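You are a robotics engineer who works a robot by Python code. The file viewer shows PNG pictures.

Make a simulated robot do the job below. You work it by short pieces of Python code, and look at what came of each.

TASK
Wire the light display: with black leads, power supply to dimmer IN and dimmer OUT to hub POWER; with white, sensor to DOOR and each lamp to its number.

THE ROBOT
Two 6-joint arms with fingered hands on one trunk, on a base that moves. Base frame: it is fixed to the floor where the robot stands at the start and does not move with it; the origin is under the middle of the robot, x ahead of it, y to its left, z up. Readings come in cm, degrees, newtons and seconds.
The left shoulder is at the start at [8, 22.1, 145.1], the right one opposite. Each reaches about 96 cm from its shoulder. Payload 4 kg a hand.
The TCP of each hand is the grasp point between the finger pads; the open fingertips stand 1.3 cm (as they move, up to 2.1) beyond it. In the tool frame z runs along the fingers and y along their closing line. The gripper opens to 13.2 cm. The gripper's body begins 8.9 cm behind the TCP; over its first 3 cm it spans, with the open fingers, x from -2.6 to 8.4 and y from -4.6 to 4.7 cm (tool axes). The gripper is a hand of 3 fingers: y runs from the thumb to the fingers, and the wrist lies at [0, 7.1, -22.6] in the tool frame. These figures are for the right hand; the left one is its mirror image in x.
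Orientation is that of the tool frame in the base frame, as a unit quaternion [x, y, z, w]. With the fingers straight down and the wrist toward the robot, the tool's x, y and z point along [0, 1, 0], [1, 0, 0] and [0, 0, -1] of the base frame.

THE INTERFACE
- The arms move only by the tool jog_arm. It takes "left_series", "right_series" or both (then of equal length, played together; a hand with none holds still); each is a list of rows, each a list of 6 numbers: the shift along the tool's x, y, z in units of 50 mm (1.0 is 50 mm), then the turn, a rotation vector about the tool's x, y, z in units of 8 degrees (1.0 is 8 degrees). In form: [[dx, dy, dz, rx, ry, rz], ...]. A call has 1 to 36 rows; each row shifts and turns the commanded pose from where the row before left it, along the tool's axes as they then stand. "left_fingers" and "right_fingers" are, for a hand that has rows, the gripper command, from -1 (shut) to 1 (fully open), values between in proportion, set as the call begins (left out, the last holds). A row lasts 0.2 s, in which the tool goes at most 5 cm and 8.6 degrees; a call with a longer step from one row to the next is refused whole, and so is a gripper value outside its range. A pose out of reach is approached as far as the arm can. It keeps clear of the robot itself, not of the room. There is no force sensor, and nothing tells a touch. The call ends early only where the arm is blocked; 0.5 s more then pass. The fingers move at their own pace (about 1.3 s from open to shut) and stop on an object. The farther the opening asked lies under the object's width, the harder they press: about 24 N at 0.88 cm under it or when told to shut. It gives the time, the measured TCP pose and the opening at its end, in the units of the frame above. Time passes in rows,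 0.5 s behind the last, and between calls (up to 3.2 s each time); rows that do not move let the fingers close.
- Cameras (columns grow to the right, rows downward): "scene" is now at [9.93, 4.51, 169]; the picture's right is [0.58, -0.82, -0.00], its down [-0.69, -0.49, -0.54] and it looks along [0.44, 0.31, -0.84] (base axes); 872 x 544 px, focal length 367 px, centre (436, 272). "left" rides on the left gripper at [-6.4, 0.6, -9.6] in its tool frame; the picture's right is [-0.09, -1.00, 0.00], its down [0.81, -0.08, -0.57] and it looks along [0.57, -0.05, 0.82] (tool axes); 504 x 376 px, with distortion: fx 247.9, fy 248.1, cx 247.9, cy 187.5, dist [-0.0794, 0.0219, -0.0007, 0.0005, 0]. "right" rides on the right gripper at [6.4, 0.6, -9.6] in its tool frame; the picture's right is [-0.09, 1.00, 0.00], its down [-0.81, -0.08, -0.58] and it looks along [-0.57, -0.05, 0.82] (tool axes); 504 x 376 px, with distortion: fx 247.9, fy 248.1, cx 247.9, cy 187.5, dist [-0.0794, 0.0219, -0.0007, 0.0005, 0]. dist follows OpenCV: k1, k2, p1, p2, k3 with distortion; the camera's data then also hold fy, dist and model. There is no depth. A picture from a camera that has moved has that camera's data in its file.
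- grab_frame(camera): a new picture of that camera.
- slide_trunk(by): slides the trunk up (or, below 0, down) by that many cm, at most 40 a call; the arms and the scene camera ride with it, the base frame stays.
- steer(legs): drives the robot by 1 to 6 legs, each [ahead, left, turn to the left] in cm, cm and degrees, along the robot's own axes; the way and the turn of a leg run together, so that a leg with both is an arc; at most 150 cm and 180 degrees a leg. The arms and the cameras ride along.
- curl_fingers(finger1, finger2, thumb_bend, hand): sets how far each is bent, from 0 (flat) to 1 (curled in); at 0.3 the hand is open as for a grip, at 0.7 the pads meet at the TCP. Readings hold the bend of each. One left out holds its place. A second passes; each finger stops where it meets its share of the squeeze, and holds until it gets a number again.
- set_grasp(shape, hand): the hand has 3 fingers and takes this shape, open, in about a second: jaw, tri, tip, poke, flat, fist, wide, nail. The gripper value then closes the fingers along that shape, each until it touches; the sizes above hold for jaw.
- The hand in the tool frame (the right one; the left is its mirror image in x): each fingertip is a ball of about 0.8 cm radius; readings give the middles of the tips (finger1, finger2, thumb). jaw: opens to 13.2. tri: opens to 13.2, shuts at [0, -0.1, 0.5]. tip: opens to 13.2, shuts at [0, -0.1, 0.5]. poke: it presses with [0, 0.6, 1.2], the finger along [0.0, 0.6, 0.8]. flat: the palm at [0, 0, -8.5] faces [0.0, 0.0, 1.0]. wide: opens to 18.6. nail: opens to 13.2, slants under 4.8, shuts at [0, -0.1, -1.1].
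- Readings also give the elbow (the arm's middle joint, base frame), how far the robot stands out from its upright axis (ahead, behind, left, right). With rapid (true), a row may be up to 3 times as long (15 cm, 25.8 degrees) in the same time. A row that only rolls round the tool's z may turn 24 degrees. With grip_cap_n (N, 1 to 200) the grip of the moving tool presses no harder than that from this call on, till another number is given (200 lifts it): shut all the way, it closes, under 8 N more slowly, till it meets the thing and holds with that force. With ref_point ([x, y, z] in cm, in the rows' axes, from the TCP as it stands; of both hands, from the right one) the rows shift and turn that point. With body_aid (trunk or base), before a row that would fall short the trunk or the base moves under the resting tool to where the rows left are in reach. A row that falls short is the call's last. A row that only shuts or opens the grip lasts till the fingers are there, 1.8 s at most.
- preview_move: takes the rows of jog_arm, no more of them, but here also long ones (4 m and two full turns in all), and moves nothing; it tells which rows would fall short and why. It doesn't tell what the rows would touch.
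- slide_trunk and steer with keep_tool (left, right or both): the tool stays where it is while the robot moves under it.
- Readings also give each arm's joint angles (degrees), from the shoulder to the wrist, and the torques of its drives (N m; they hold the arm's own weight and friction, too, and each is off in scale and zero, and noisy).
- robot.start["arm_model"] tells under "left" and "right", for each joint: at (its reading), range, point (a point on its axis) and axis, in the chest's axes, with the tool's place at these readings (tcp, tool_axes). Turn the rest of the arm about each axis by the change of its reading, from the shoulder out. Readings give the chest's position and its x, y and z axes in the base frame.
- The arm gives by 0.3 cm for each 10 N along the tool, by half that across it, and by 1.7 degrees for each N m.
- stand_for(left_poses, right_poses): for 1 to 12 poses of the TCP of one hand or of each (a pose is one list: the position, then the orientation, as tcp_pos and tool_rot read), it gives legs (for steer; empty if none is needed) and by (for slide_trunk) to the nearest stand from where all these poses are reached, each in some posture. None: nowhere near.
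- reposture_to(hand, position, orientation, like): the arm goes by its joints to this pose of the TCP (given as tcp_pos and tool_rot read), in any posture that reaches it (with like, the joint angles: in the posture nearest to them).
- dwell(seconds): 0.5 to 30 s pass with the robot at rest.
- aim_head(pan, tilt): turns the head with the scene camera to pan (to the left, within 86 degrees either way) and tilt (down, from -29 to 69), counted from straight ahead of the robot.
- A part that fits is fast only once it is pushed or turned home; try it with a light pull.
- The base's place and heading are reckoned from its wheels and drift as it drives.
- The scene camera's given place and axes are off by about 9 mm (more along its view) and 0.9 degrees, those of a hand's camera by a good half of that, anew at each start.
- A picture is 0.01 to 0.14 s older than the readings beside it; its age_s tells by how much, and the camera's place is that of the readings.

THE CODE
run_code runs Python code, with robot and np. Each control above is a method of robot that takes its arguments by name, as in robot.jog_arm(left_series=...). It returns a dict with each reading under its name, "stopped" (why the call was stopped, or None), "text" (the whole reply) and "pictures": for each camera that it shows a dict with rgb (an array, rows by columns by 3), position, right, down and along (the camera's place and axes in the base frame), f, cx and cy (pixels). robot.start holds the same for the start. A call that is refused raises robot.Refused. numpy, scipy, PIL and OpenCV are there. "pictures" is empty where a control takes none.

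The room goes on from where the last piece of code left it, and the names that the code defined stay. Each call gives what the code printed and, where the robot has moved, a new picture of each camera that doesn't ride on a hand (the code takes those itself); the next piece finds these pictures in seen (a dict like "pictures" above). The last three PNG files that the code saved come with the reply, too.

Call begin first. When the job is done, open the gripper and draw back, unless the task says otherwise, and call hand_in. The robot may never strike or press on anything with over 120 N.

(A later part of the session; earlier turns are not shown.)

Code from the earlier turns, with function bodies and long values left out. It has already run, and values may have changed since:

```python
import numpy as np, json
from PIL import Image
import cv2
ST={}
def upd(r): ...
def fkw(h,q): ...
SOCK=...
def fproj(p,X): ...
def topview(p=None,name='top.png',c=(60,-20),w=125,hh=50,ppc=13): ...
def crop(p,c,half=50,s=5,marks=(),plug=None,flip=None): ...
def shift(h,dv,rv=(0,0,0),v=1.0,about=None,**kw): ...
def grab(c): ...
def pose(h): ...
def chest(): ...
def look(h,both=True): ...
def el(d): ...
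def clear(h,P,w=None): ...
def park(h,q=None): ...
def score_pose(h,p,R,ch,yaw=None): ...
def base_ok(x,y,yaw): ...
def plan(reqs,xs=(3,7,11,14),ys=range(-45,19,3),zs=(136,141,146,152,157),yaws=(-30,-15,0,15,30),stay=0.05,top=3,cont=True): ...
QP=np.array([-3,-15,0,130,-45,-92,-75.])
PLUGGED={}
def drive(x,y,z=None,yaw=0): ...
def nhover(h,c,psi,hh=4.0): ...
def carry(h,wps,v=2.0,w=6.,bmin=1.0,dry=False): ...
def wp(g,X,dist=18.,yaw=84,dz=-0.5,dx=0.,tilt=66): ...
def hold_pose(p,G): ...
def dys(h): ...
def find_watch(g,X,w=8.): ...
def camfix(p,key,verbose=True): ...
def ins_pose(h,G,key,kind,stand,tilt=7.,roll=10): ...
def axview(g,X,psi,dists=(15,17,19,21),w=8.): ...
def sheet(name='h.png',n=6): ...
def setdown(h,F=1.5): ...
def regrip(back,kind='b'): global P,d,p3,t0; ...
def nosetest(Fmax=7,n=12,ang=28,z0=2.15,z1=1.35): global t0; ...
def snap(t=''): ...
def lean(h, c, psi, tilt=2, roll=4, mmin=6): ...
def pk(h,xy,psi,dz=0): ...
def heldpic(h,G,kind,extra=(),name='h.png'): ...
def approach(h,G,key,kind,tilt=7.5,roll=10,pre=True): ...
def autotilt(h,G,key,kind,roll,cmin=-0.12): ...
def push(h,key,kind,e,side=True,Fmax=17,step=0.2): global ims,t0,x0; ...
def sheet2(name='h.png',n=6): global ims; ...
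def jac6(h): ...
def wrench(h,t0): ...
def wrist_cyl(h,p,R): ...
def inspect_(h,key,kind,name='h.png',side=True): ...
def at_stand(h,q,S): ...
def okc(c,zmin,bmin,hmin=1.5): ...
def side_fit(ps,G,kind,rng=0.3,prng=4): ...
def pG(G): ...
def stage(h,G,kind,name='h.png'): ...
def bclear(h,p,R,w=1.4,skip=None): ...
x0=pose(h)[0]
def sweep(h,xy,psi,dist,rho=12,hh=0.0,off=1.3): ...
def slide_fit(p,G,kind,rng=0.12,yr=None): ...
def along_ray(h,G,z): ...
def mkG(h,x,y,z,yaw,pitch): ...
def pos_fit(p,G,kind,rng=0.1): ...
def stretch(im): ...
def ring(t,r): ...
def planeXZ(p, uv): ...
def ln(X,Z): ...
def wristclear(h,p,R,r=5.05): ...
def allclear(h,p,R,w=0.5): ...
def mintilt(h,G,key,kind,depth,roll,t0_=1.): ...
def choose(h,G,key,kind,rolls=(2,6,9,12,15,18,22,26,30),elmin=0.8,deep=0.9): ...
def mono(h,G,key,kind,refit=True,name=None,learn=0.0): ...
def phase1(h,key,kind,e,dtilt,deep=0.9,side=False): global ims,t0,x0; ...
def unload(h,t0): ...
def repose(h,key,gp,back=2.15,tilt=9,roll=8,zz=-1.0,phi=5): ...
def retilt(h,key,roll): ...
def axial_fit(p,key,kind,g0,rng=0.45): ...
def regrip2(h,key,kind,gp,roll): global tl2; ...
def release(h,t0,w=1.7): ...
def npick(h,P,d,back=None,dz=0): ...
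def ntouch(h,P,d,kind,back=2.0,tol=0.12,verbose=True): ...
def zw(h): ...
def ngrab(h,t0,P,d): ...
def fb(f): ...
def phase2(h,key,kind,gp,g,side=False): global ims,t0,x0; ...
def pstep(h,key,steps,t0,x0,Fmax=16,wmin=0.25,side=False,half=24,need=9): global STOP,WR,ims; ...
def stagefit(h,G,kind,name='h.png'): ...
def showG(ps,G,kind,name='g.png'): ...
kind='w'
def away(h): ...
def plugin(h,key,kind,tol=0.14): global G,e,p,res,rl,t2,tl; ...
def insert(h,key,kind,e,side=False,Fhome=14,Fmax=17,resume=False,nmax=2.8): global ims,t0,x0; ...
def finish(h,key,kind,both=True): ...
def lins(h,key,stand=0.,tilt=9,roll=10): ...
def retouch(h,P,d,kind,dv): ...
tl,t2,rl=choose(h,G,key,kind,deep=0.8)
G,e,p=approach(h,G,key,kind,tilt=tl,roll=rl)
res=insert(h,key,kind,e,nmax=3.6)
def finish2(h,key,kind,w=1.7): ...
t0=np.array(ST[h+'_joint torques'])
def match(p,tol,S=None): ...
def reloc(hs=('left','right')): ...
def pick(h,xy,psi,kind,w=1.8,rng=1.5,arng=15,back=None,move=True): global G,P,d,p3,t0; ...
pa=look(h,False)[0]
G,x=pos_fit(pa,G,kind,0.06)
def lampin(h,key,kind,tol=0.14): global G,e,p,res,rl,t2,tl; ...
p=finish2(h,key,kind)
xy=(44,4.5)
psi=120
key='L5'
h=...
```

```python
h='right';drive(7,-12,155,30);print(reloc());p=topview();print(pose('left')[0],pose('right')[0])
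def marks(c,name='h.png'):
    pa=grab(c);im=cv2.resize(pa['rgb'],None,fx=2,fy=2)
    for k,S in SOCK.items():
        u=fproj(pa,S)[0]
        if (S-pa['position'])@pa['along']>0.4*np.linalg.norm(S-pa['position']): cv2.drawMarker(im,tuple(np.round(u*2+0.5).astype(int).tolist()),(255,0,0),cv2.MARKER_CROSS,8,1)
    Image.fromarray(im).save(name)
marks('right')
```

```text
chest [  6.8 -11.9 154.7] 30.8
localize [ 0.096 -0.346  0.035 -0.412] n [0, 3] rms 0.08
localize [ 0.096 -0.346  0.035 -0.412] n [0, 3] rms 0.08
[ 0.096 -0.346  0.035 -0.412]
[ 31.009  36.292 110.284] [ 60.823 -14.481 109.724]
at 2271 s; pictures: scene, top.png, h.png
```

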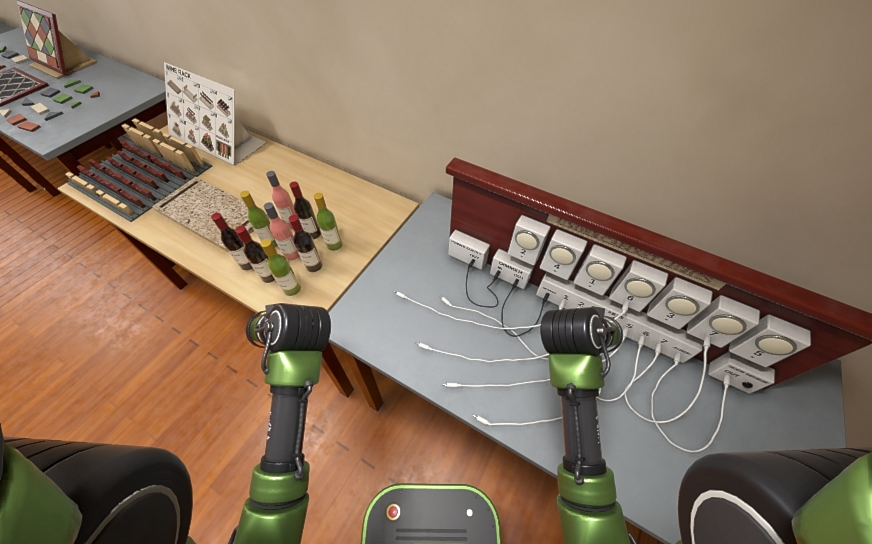

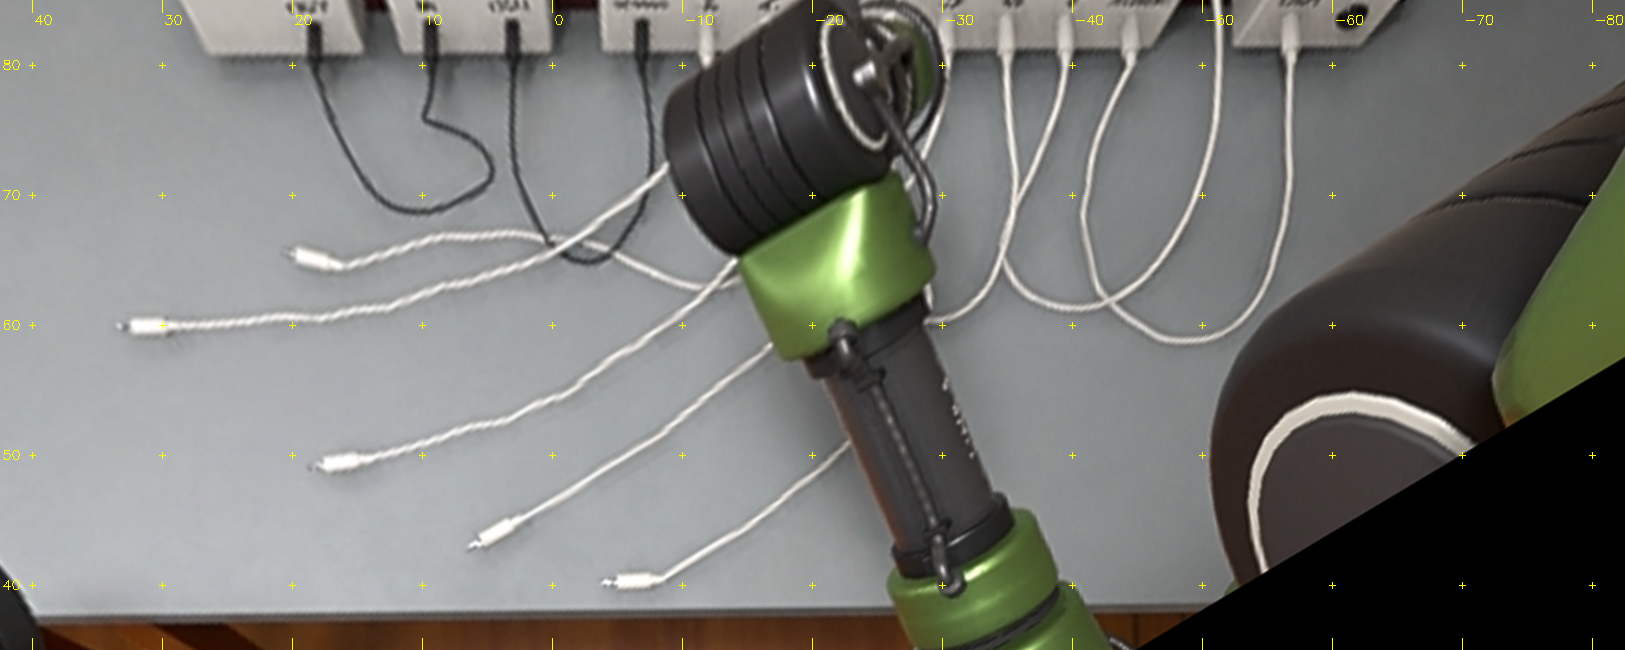

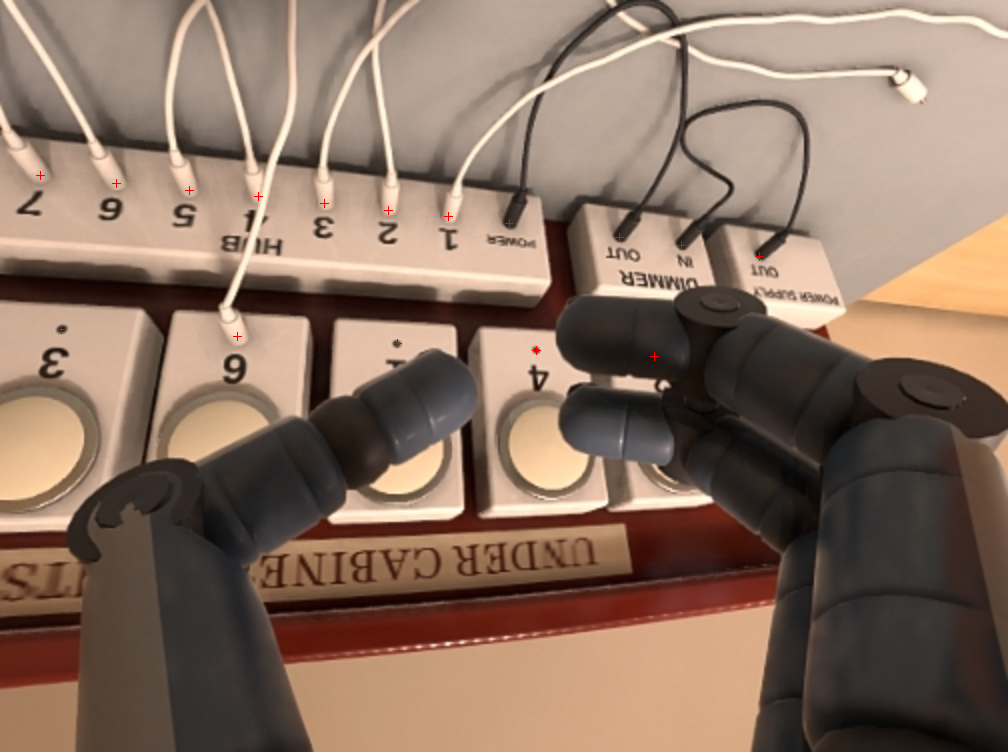

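```python
xy=(44.1,4.6);psi=120;key='L5'
ok=pick(h,xy,psi,kind)
for X_ in [(55,-8,103),(55,-14,103),(55,-20,103),(52,-26,103)]:
    pp,R=lean(h,X_,0,tilt=5,roll=8);s_=score_pose(h,pp,R,chest()[0]);print(X_,round(s_[0]),round(np.degrees(np.arccos(-R[2,2]))))
    out=[]
    for dist in(19,21,24):
        for dx in(2,0,-2,-5):
            for yaw in(95,85,75,65):
                w_=wp('left',np.array(X_,float),dist,yaw,-0.8,dx,56);m,q=score_pose(*w_,chest()[0]);off=abs(np.degrees(np.arctan2(dist,-dx+1.5))-yaw)
                if m>4 and off<14: out.append((round(m),dist,dx,yaw))
    print(sorted(out)[-3:])
```

```text
plug [43.06  5.59 85.66] psi 120.7 fit 30 clear (25.07, 2) margin 18
touch F [-1.  -0.6 -5.9] z [86.22 86.23 86.23] back 1.58 lat 0.02 dpsi -1.0 fit 25
touch F [-0.5  1.4 -4.8] z [86.21 86.22 86.14] back 1.71 lat -0.03 dpsi -1.1 fit 25
shut w 0.77 up w 0.72 dy 2.17 2.02
G [-1.71 -0.25 -0.88] yaw -7.5 pitch 2.8
OK
(55, -8, 103) 8 25
[(9, 21, -5, 65), (9, 24, 2, 95), (12, 19, -5, 65)]
(55, -14, 103) 8 21
[(14, 24, -5, 65), (15, 19, -5, 65), (18, 21, -5, 65)]
(55, -20, 103) 6 13
[(12, 21, -2, 75), (12, 21, 0, 75), (13, 24, -5, 65)]
(52, -26, 103) 9 10
[(7, 24, -5, 85), (7, 24, -2, 75), (8, 24, 0, 75)]
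at 2292 s; pictures: scene, h.png
```

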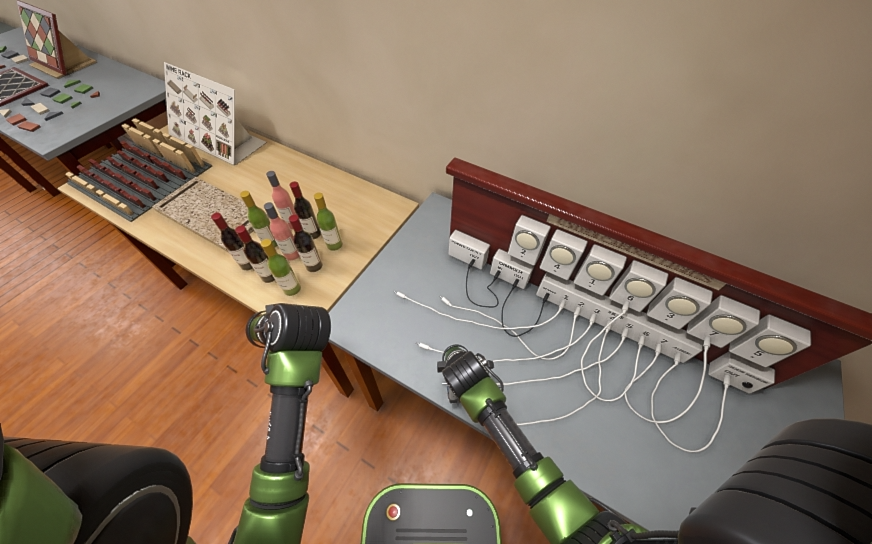

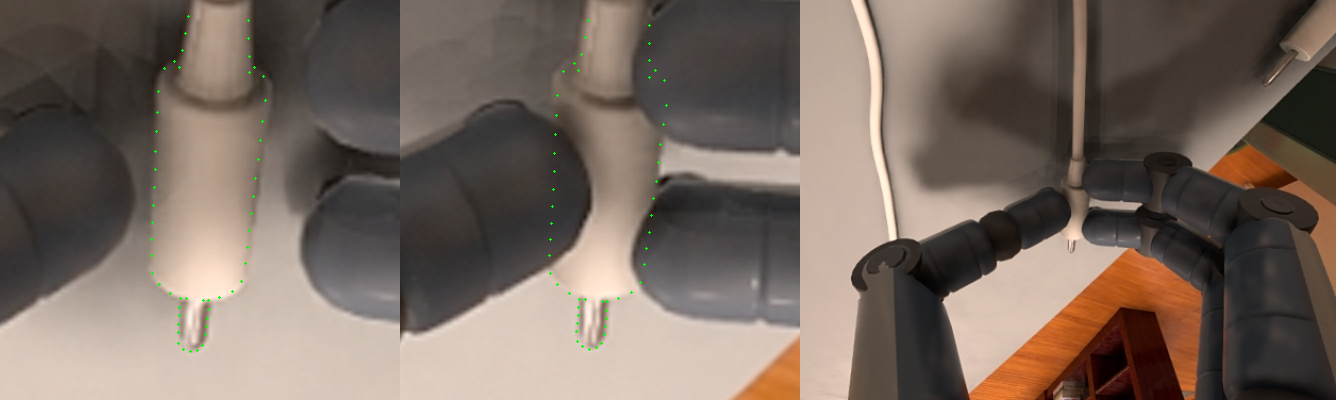

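```python
wps=[lean(h,(45,3,91),118),lean(h,(47,-5,96),100),lean(h,(50,-13,100),65),lean(h,(53,-18,101),30),lean(h,(55,-21,101),0,tilt=5,roll=8)]
print(carry(h,wps,dry=True));carry(h,wps);print(ST[h+'_width']);G=stage(h,G,kind,'s.png')
```

```text
(0, array([  10.256,  -11.348,    0.   ,  117.17 ,  -34.093, -108.196,  -80.9  ]), array([ 90.1,  18.9, -40.9,   7. ,  22.9]))
0.62
watch (21, 75, -0.8, 0, 56) m 9 [ 98.   13.9 -14.2  11.5   2.3]
prior G [-1.75 -0.26 -0.71] yaw -7.5 pitch 2.8 | side G [-1.6  -0.25 -0.85] yaw -7.7 pitch 0.1 [-0.21 -2.69  0.02] fit 9 w 0.63
at 2304 s; pictures: scene, s.png
```

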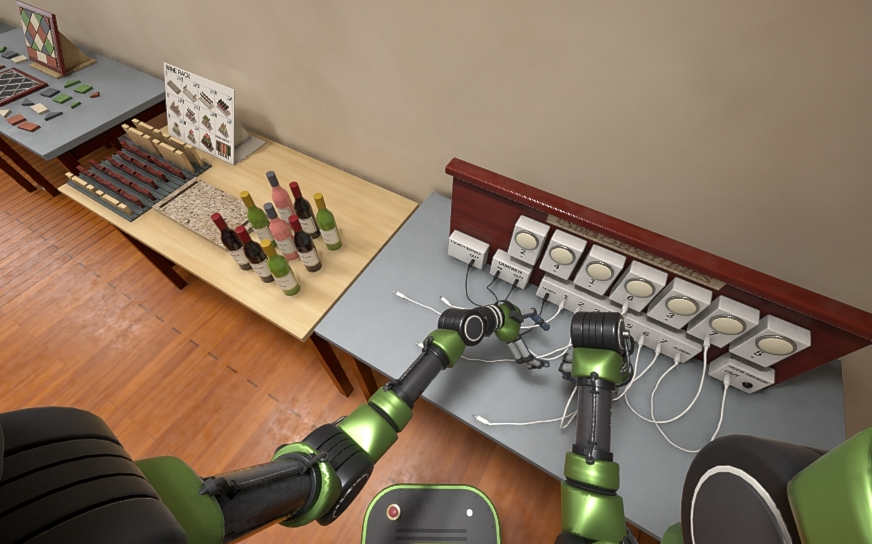

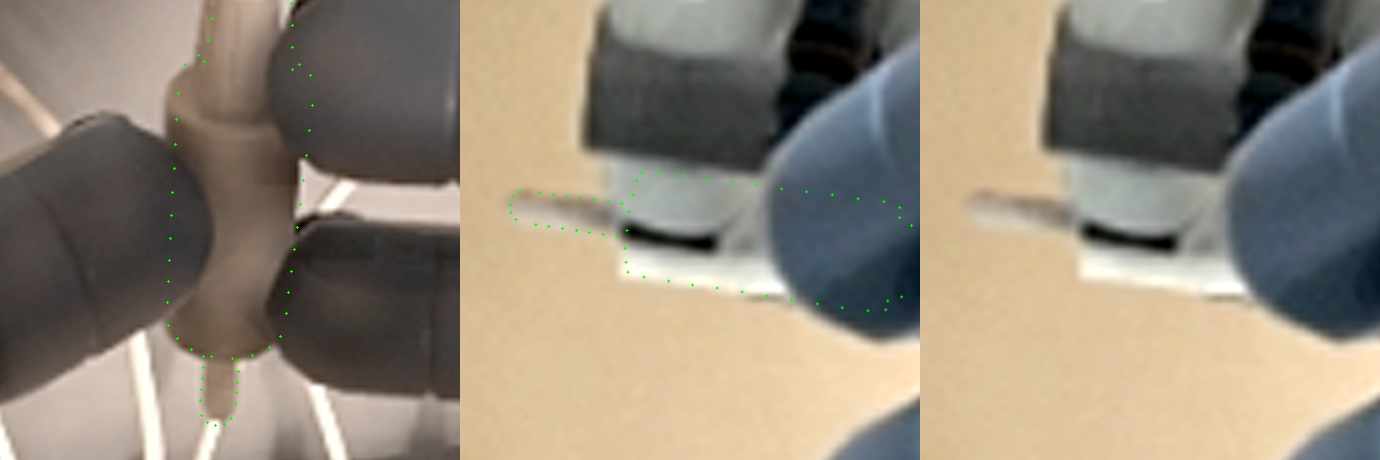

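```python
G=mkG(h,1.69,-0.25,-0.78,-5.6,2.0);pa=look(h,False)[0];G,x=pos_fit(pa,G,kind,0.06);print(pG(G))
shift('left',(-2,5,3),v=3)
wps=[lean(h,(53,-32,100),0),lean(h,(54,-44,100),-5),lean(h,(59,-53,102),-5),lean(h,(66,-54,102),0,tilt=5,roll=10)]
print(carry(h,wps,dry=True));carry(h,wps);upd(robot.dwell(seconds=.5));print(ST[h+'_width'])
pa=look(h,False)[0];G,x=pos_fit(pa,G,kind,0.1);print(pG(G),x);P1,d1=hold_pose(pa,G)
Image.fromarray(np.hstack([crop(pa,P1-d1,47,4,plug=(P1,d1,kind)),pa['rgb'],grab('left')['rgb']])).save('h.png')
```

```text
G [-1.69 -0.26 -0.78] yaw -5.6 pitch 2.0
(0, array([  60.721,   12.241,    0.   ,   92.407,  -22.637,  -83.39 , -122.643]), array([ 99.1,  10.1, -61.3, -15.6,   9.3]))
0.63
G [-1.7  -0.25 -0.79] yaw -5.6 pitch 2.0 [0.014 0.013]
at 2312 s; pictures: scene, h.png
```

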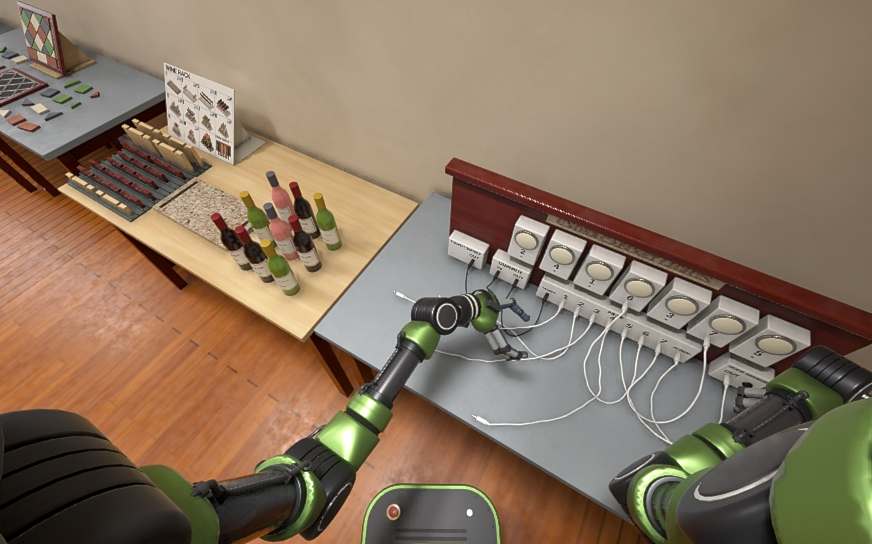

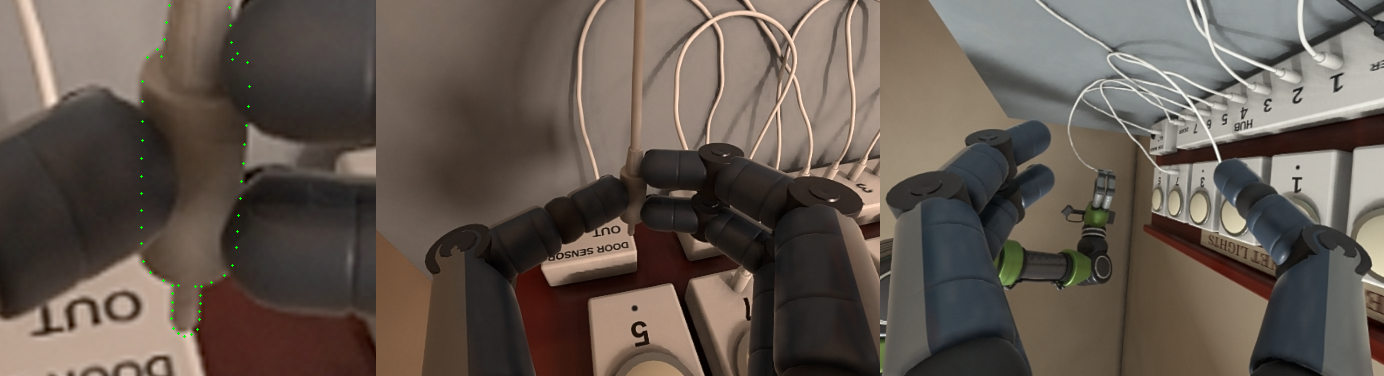

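```python
lampin(h,key,kind)
```

```text
tilt in, deep, roll (4.75, 9.25, 18, 'el 0.9 -> 5.1 margin 35')
seated clearance (-0.98, 17) open (-0.98, 17) margin 33 el 0.9
L5 gap,left,up [ 3.02 -0.22 -0.02] psi 0.4 el 0.9 dt [-0.02  0.05 -0.02] 1 slide 0
L5 gap,left,up [ 1.25  0.16 -0.01] psi 0.3 el 0.9 dt [-0.    0.04  0.01] 1 slide [0. 0.]
L5 gap,left,up [ 0.78 -0.01 -0.08] psi 0.3 el 0.9 dt [0.01 0.02 0.02] 1 slide 0
L5 gap,left,up [ 0.27  0.01 -0.05] psi 0.3 el 0.9 dt [-0.   -0.01 -0.01] 1 slide 0
w 0.63
0.17 -0.05|0.31 -0.04|F 0.4 -0.5 -0.9 M0.8 w0.63
0.15 0.00|0.42 -0.08|F 0.7 -0.3 -1.1 M0.5 w0.63
0.15 0.00|0.43 -0.05|F 0.4 -0.1 -0.4 M1.1 w0.63
0.15 0.00|0.54 -0.16|F 1.7 -0.5 -1.6 M0.8 w0.63
0.15 0.00|0.63 -0.10|F 2.5 -0.7 -1.4 M1.1 w0.63
0.20 0.10|0.98 -0.13|F 2.9 0.5 -1.3 M0.5 w0.63
0.20 0.09|0.96 -0.07|F 3.1 0.3 0.0 M-0.0 w0.62
0.20 0.03|1.14 -0.05|F 6.0 0.5 -0.3 M0.7 w0.62
0.20 0.05|1.27 -0.17|F 7.2 0.1 0.0 M0.6 w0.62
0.20 0.03|1.57 -0.02|F 8.1 0.8 0.1 M-0.0 w0.62
0.20 0.03|1.63 0.01|F 7.9 -0.4 0.7 M0.5 w0.63
0.20 0.00|1.76 -0.04|F 10.2 -0.4 -1.1 M1.0 w0.66
0.20 0.08|1.79 -0.04|F 14.6 0.9 -0.2 M0.7 w0.66
('home', np.float64(1.5217537273749324)) el 6.1 (0.0, 17)
at 2331 s; pictures: scene, a.png, h.png
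```

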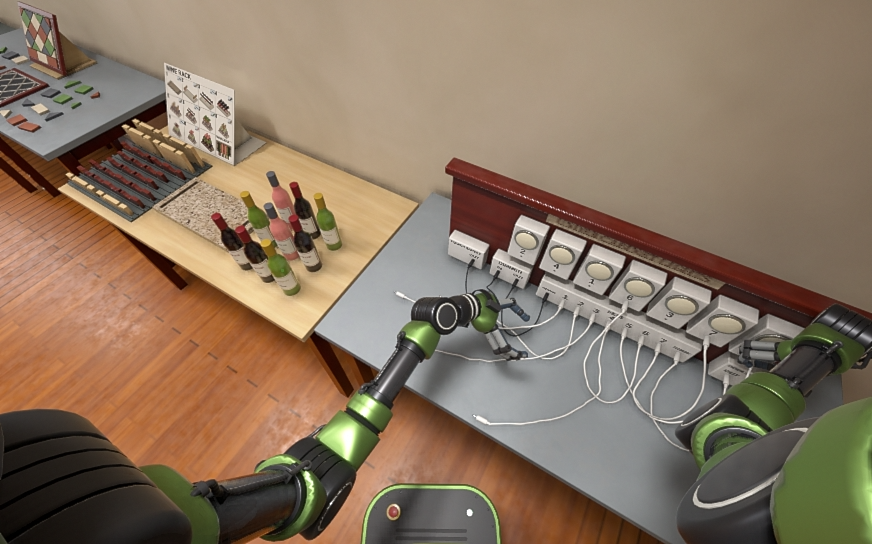

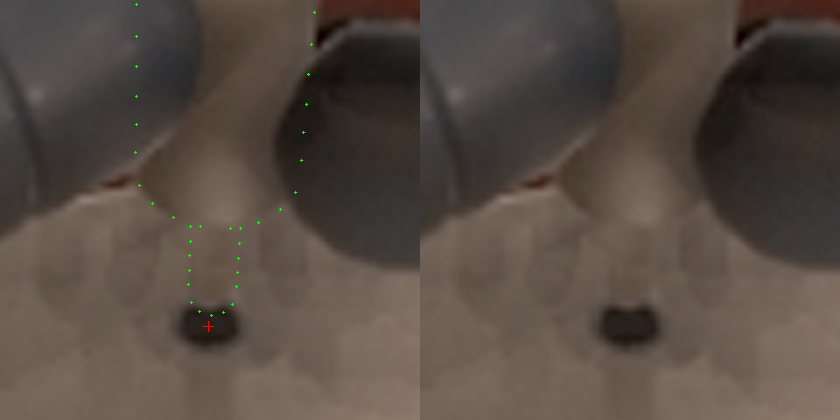

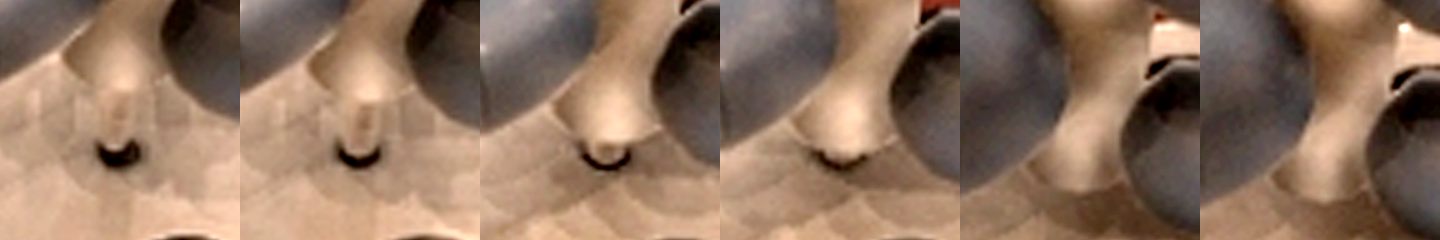

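```python
f=pstep(h,key,[(0.15,0,0.03)],t0,x0,Fmax=19)
p=finish2(h,key,kind)
```

```text
0.15 0.03|1.80 -0.03|F 15.9 0.5 1.2 M0.4 w0.66
unloaded [ 0.3 -0.   3.2]
at 2352 s; pictures: scene, h.png, top.png
```

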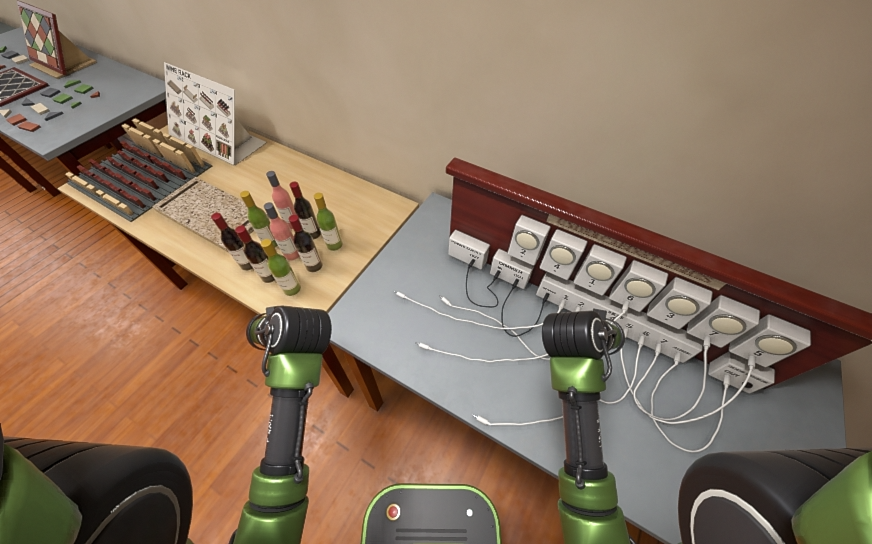

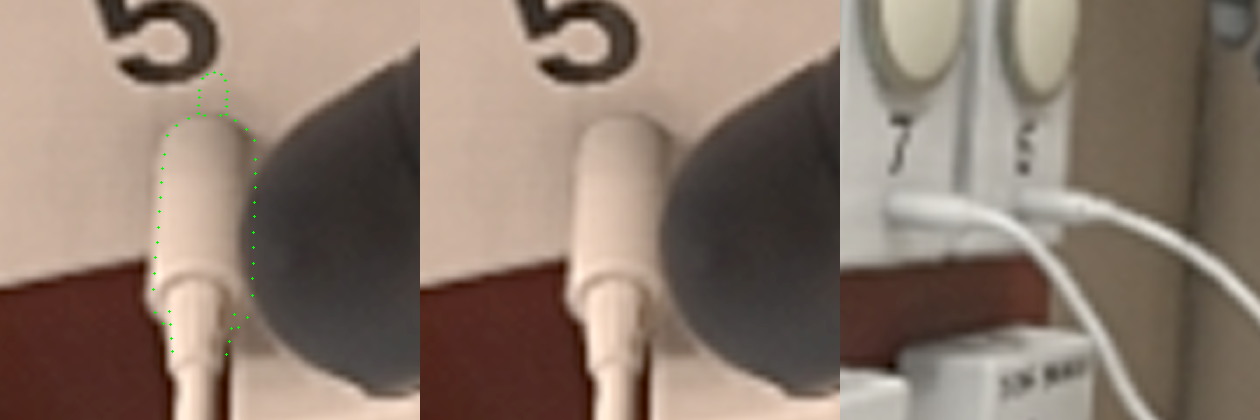

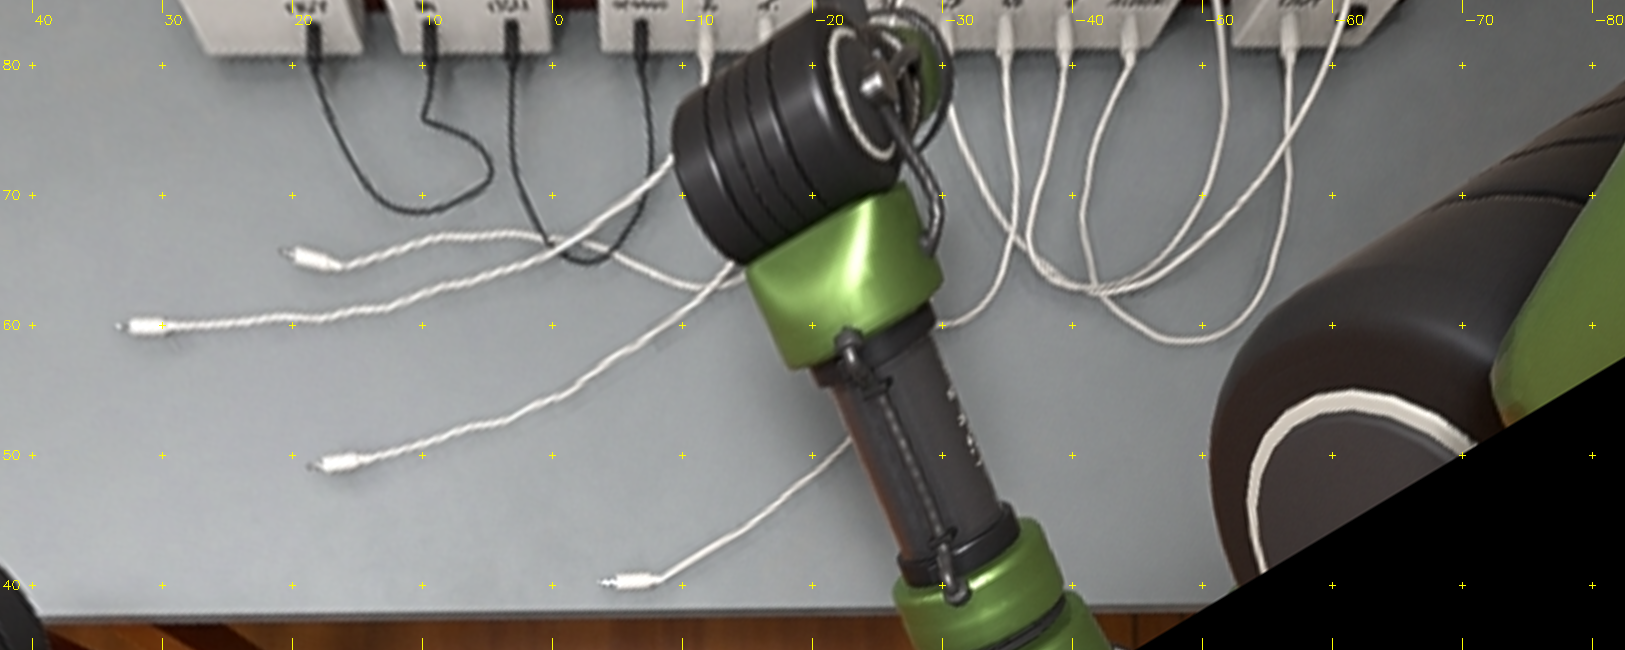

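```python
h='right'
JOB={'L3':((49.5,16.4),103),'L4':((40.4,-6.2),90),'L1':((60,31.2),90),'L2':((65.2,18.5),70)}
def reqs(key,h='right'):
    xy,psi=JOB[key];return [pk(h,xy,psi),(h,)+tuple(nhover(h,xy,psi)),lins(h,key,-1.4,11,14),lins(h,key,3,5,14)]
for st_ in [(6.8,-11.9,155,30.8),(7,-3,155,30),(7,3,155,30),(9,9,155,30),(11,15,155,30),(14,6,155,15),(14,12,155,15),(14,18,155,15),(14,18,152,15),(14,18,155,0)]:
    print(st_,base_ok(st_[0],st_[1],st_[3]),{k:[round(score_pose(*r,st_[:3],st_[3])[0]) for r in reqs(k)] for k in JOB})
```

```text
(6.8, -11.9, 155, 30.8) True {'L3': [15, 15, 32, 25], 'L4': [17, 16, 22, 14], 'L1': [-99, -99, 24, 16], 'L2': [-99, 11, 23, 14]}
(7, -3, 155, 30) True {'L3': [20, 20, 37, 30], 'L4': [12, 9, 23, 15], 'L1': [-99, 18, 27, 19], 'L2': [23, 30, 22, 13]}
(7, 3, 155, 30) True {'L3': [25, 25, 41, 34], 'L4': [7, 4, 25, 18], 'L1': [22, 23, 30, 22], 'L2': [33, 36, 22, 14]}
(9, 9, 155, 30) True {'L3': [30, 27, 40, 37], 'L4': [3, 0, 27, 19], 'L1': [26, 25, 32, 25], 'L2': [40, 40, 23, 15]}
(11, 15, 155, 30) True {'L3': [21, 19, 37, 40], 'L4': [5, 3, 29, 22], 'L1': [29, 28, 34, 27], 'L2': [44, 42, 24, 17]}
(14, 6, 155, 15) True {'L3': [6, 6, 38, 32], 'L4': [5, 2, 23, 16], 'L1': [5, 5, 28, 21], 'L2': [18, 18, 20, 12]}
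(14, 12, 155, 15) False {'L3': [13, 13, 42, 36], 'L4': [3, -1, 26, 19], 'L1': [9, 9, 31, 24], 'L2': [24, 23, 22, 14]}
(14, 18, 155, 15) False {'L3': [22, 21, 35, 40], 'L4': [6, 3, 29, 22], 'L1': [14, 14, 34, 27], 'L2': [31, 30, 24, 17]}
(14, 18, 152, 15) False {'L3': [20, 21, 39, 36], 'L4': [4, 2, 25, 18], 'L1': [14, 14, 30, 23], 'L2': [31, 30, 20, 13]}
(14, 18, 155, 0) False {'L3': [10, 11, 26, 33], 'L4': [11, 8, 31, 23], 'L1': [2, 2, 36, 29], 'L2': [17, 16, 27, 19]}
at 2352 s; pictures: none, as the robot has not moved
```

```python
QL=QP.copy();QL[0]=-25;QR=QP.copy();QR[0]=12
print(fkw('left',QL)[0],fkw('right',QR)[0])
park('right',QR);park('left',QL)
drive(7,1,154,30.5);print(reloc());p=topview();print(pose('left')[0],pose('right')[0],clear('left',[pose('left')]));marks('right')
```

```text
[ 38.165  23.588 109.79 ] [ 62.537 -24.335 109.756]
chest [  6.8   1.1 154.1] 30.3
few dots [[], ['L3']]
reloc not applied
None
[ 38.349  36.596 109.196] [ 62.508 -11.039 108.916] [108.7  40.8  16.   40.5  27.6]
at 2359 s; pictures: scene, top.png, h.png
```

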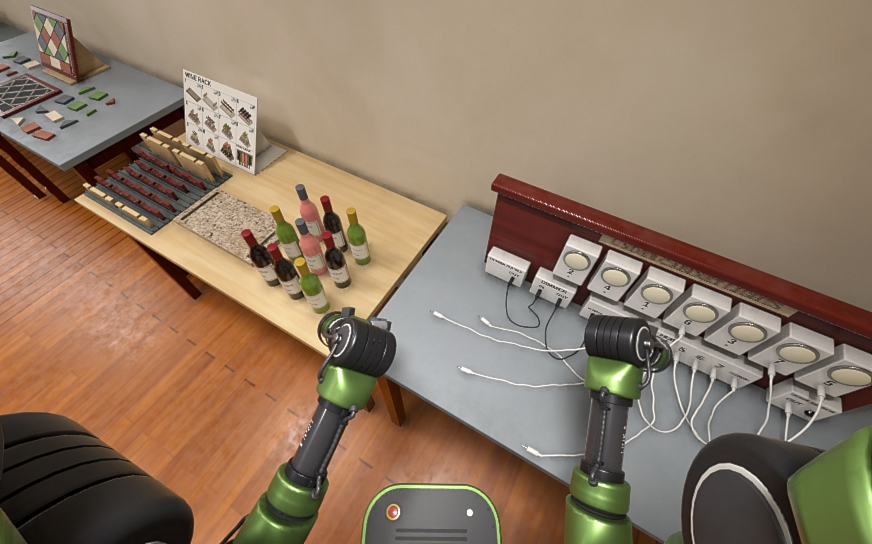

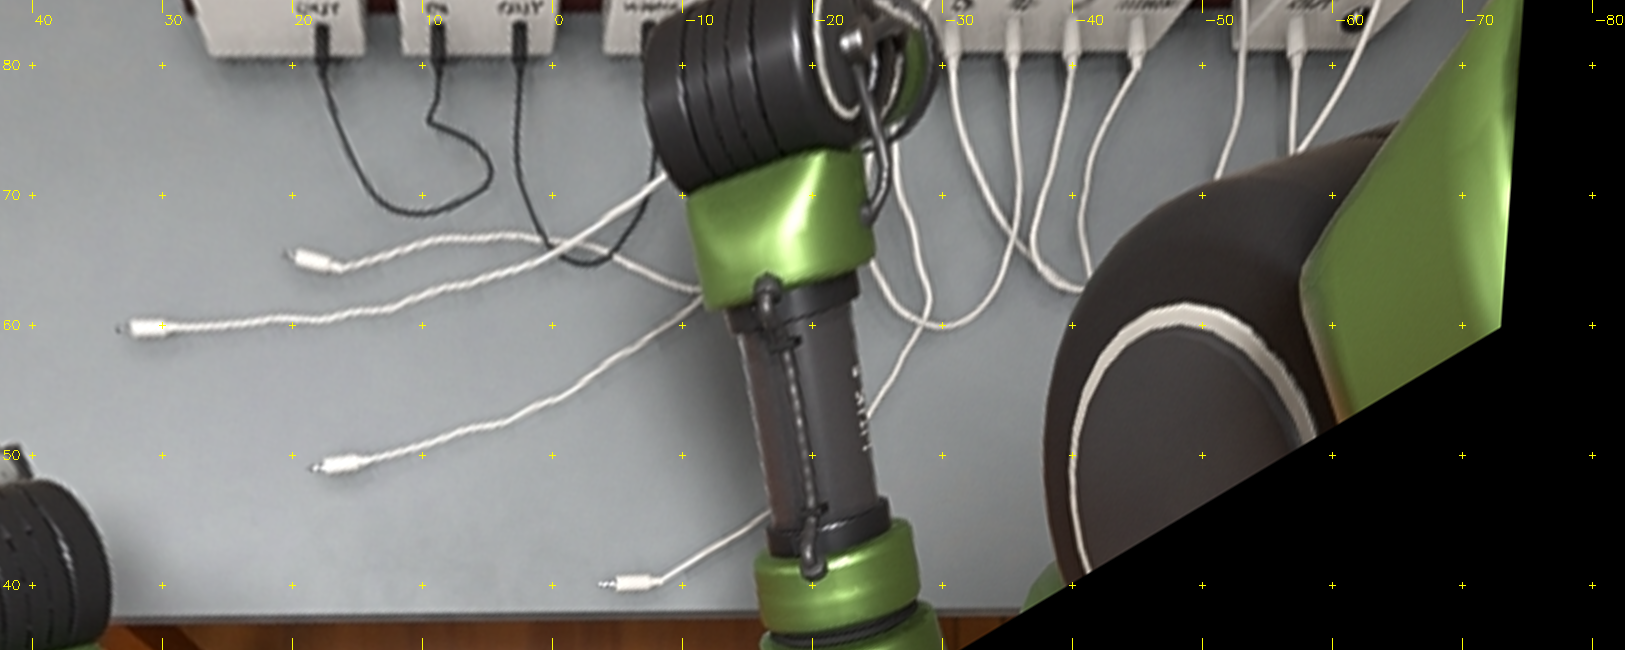

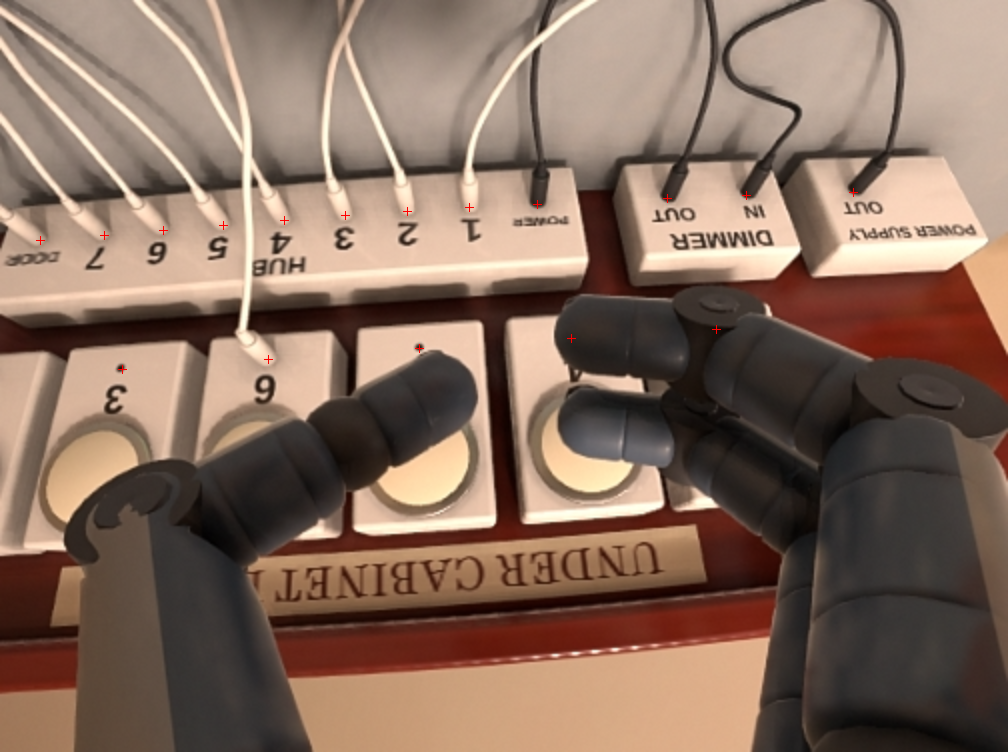

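```python
def finish2(h,key,kind,w=1.7):
    release(h,t0,w);PLUGGED[key]=1;inspect_(h,key,kind)
    shift(h,(-4,0,4),v=3);park('left',QL);park('right',QR);upd(robot.dwell(seconds=.5));return topview()
key='L3';xy,psi=JOB[key]
ok=pick(h,xy,psi,kind)
wps=[lean(h,(50,15,91),103),lean(h,(51,7,96),90),lean(h,(53,-2,100),60),lean(h,(55,-8,101),28),lean(h,(57,-12,101),0,tilt=5,roll=8)]
print(carry(h,wps,dry=True))
if ok: carry(h,wps);print(ST[h+'_width']);G=stage(h,G,kind,'s.png')
```

```text
plug [48.87 17.68 85.66] psi 98.7 fit 28 clear (18.76, 2) margin 23
touch F [-1.4  1.1 -6.1] z [86.07 86.13 86.13] back 1.62 lat -0.11 dpsi -0.6 fit 24
touch F [-1.7  0.7 -4. ] z [86.09 86.15 85.96] back 1.62 lat -0.03 dpsi -0.5 fit 24
touch F [ 0.2  0.9 -4. ] z [86.25 86.32 86.16] back 1.64 lat -0.12 dpsi -0.5 fit 25
shut w 0.57 up w 0.44 dy 2.00 1.94
G [-1.8  -0.23 -0.64] yaw -5.9 pitch 2.7
OK
(0, array([  18.769,  -10.074,    0.   ,  117.069,  -33.91 , -104.542,  -88.707]), array([ 90.1,  19. , -25.6,  18.1,  13.1]))
0.52
watch (24, 75, -0.8, 0, 56) m 10 [97.7 12.  -2.3 23.7  5. ]
prior G [-1.83 -0.17 -0.65] yaw -5.9 pitch 2.7 | side G [-1.68 -0.16 -0.83] yaw -6.1 pitch 0.3 [-0.23 -2.43  0.01] fit 8 w 0.52
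at 2392 s; pictures: scene, h.png, s.png
```

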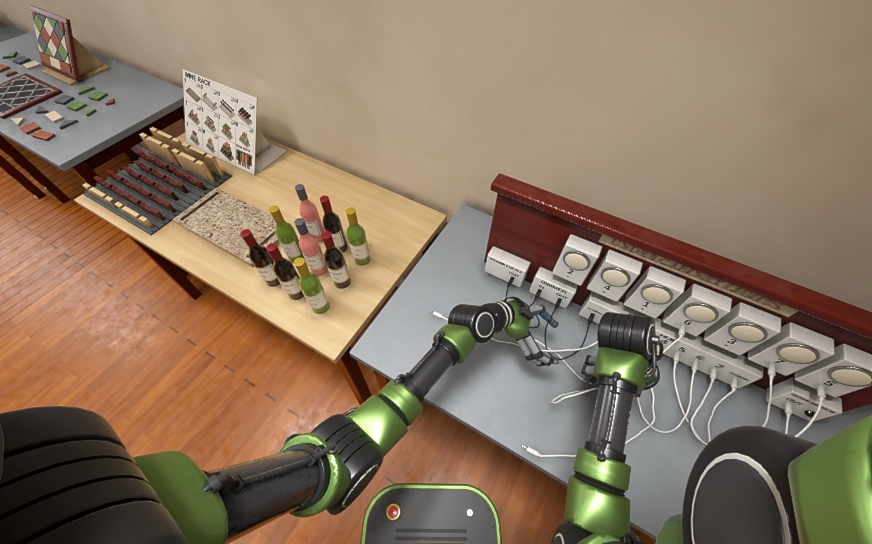

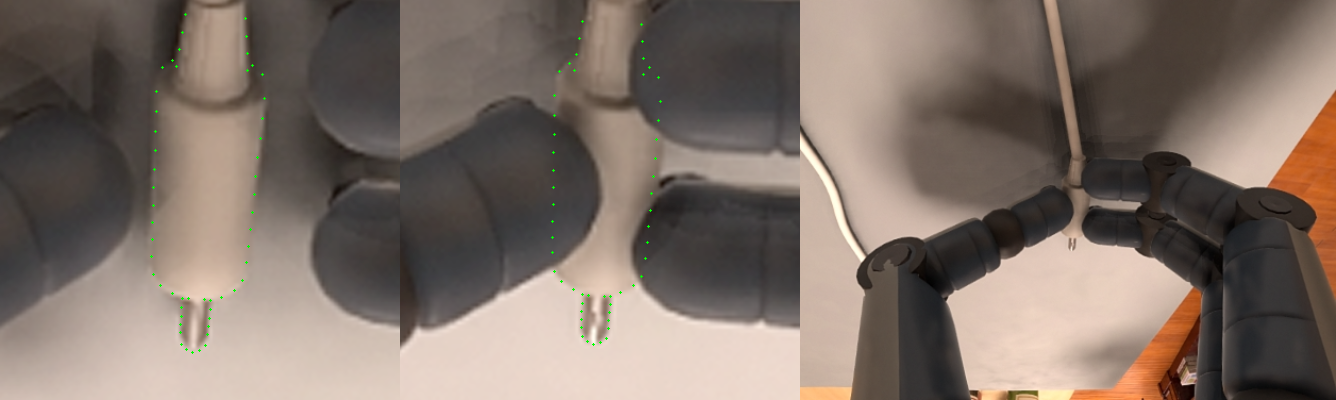

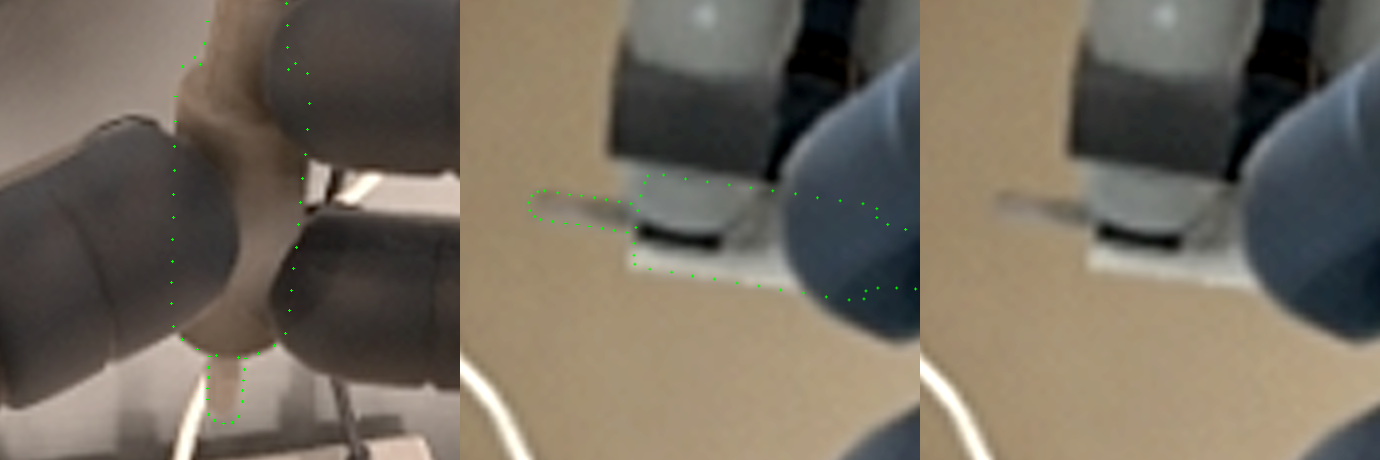

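```python
G=mkG(h,1.75,-0.17,-0.76,-6.4,2.0);pa=look(h,False)[0];G,x=pos_fit(pa,G,kind,0.06);print(pG(G))
shift('left',(-1,2,3),v=3)
wps=[lean(h,(55,-22,101),0),lean(h,(57,-33,102),-3),lean(h,(66,-35,102),0,tilt=5,roll=10)]
print(carry(h,wps,dry=True));carry(h,wps);upd(robot.dwell(seconds=.5));print(ST[h+'_width'])
pa=look(h,False)[0];G,x=pos_fit(pa,G,kind,0.1);print(pG(G),x);P1,d1=hold_pose(pa,G)
Image.fromarray(np.hstack([crop(pa,P1-d1,47,4,plug=(P1,d1,kind)),pa['rgb'],grab('left')['rgb']])).save('g.png')
if np.abs(x).max()<0.07: lampin(h,key,kind)
```

```text
G [-1.75 -0.17 -0.76] yaw -6.4 pitch 2.0
(0, array([  54.452,    8.448,    0.   ,   98.705,  -24.648,  -88.083, -118.176]), array([100.1,  10. , -42.2,  -6.2,   8.8]))
0.49
G [-1.74 -0.17 -0.75] yaw -6.4 pitch 2.0 [-0.006 -0.005]
tilt in, deep, roll (4.25, 8.5, 12, 'el 0.9 -> 5.0 margin 31')
seated clearance (-0.97, 17) open (-0.97, 17) margin 34 el 0.9
L3 gap,left,up [ 2.91 -0.07 -0.14] psi 0.1 el 1.1 dt [ 0. -0. -0.] 1 slide 0
L3 gap,left,up [ 1.4  -0.02  0.08] psi 0.1 el 1.1 dt [ 0.02 -0.04  0.02] 1 slide [0.   0.01]
L3 gap,left,up [ 0.59  0.05 -0.01] psi 0.1 el 1.0 dt [ 0.04 -0.02  0.04] 1 slide 0
L3 gap,left,up [ 0.4  -0.06 -0.  ] psi 0.1 el 1.1 dt [0.05 0.03 0.07] 1 slide 0
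w 0.49
0.17 -0.00|0.20 -0.08|F 0.2 -0.1 -0.5 M0.0 w0.49
0.15 0.00|0.40 -0.19|F 0.9 -0.5 -0.6 M0.1 w0.49
0.15 0.00|0.45 -0.16|F 2.5 -0.6 -1.4 M0.3 w0.49
0.15 0.10|0.64 0.03|F 1.7 -0.5 -1.0 M0.2 w0.49
0.15 0.00|0.64 0.03|F 1.6 -0.4 -1.0 M0.8 w0.49
0.15 0.00|0.82 -0.13|F 4.3 -0.2 -1.8 M0.6 w0.49
0.20 0.11|1.03 0.04|F 3.0 0.6 0.4 M0.5 w0.48
0.20 0.01|1.14 -0.01|F 6.7 0.3 -0.1 M0.7 w0.48
0.20 0.04|1.19 -0.03|F 7.8 0.6 0.2 M0.1 w0.48
0.20 0.06|1.39 -0.01|F 11.0 0.4 0.1 M0.3 w0.48
0.20 0.03|1.68 0.07|F 9.4 -0.4 0.5 M0.2 w0.48
0.20 0.01|1.79 0.21|F 9.9 0.4 -0.3 M0.4 w0.48
0.20 0.05|1.81 0.22|F 12.7 0.9 1.6 M0.6 w0.48
0.20 -0.04|1.83 0.23|F 16.5 0.3 0.1 M0.5 w0.48
('home', np.float64(1.429465008657901)) el 5.4 (0.06, 17)
at 2416 s; pictures: scene, g.png, a.png, h.png
```

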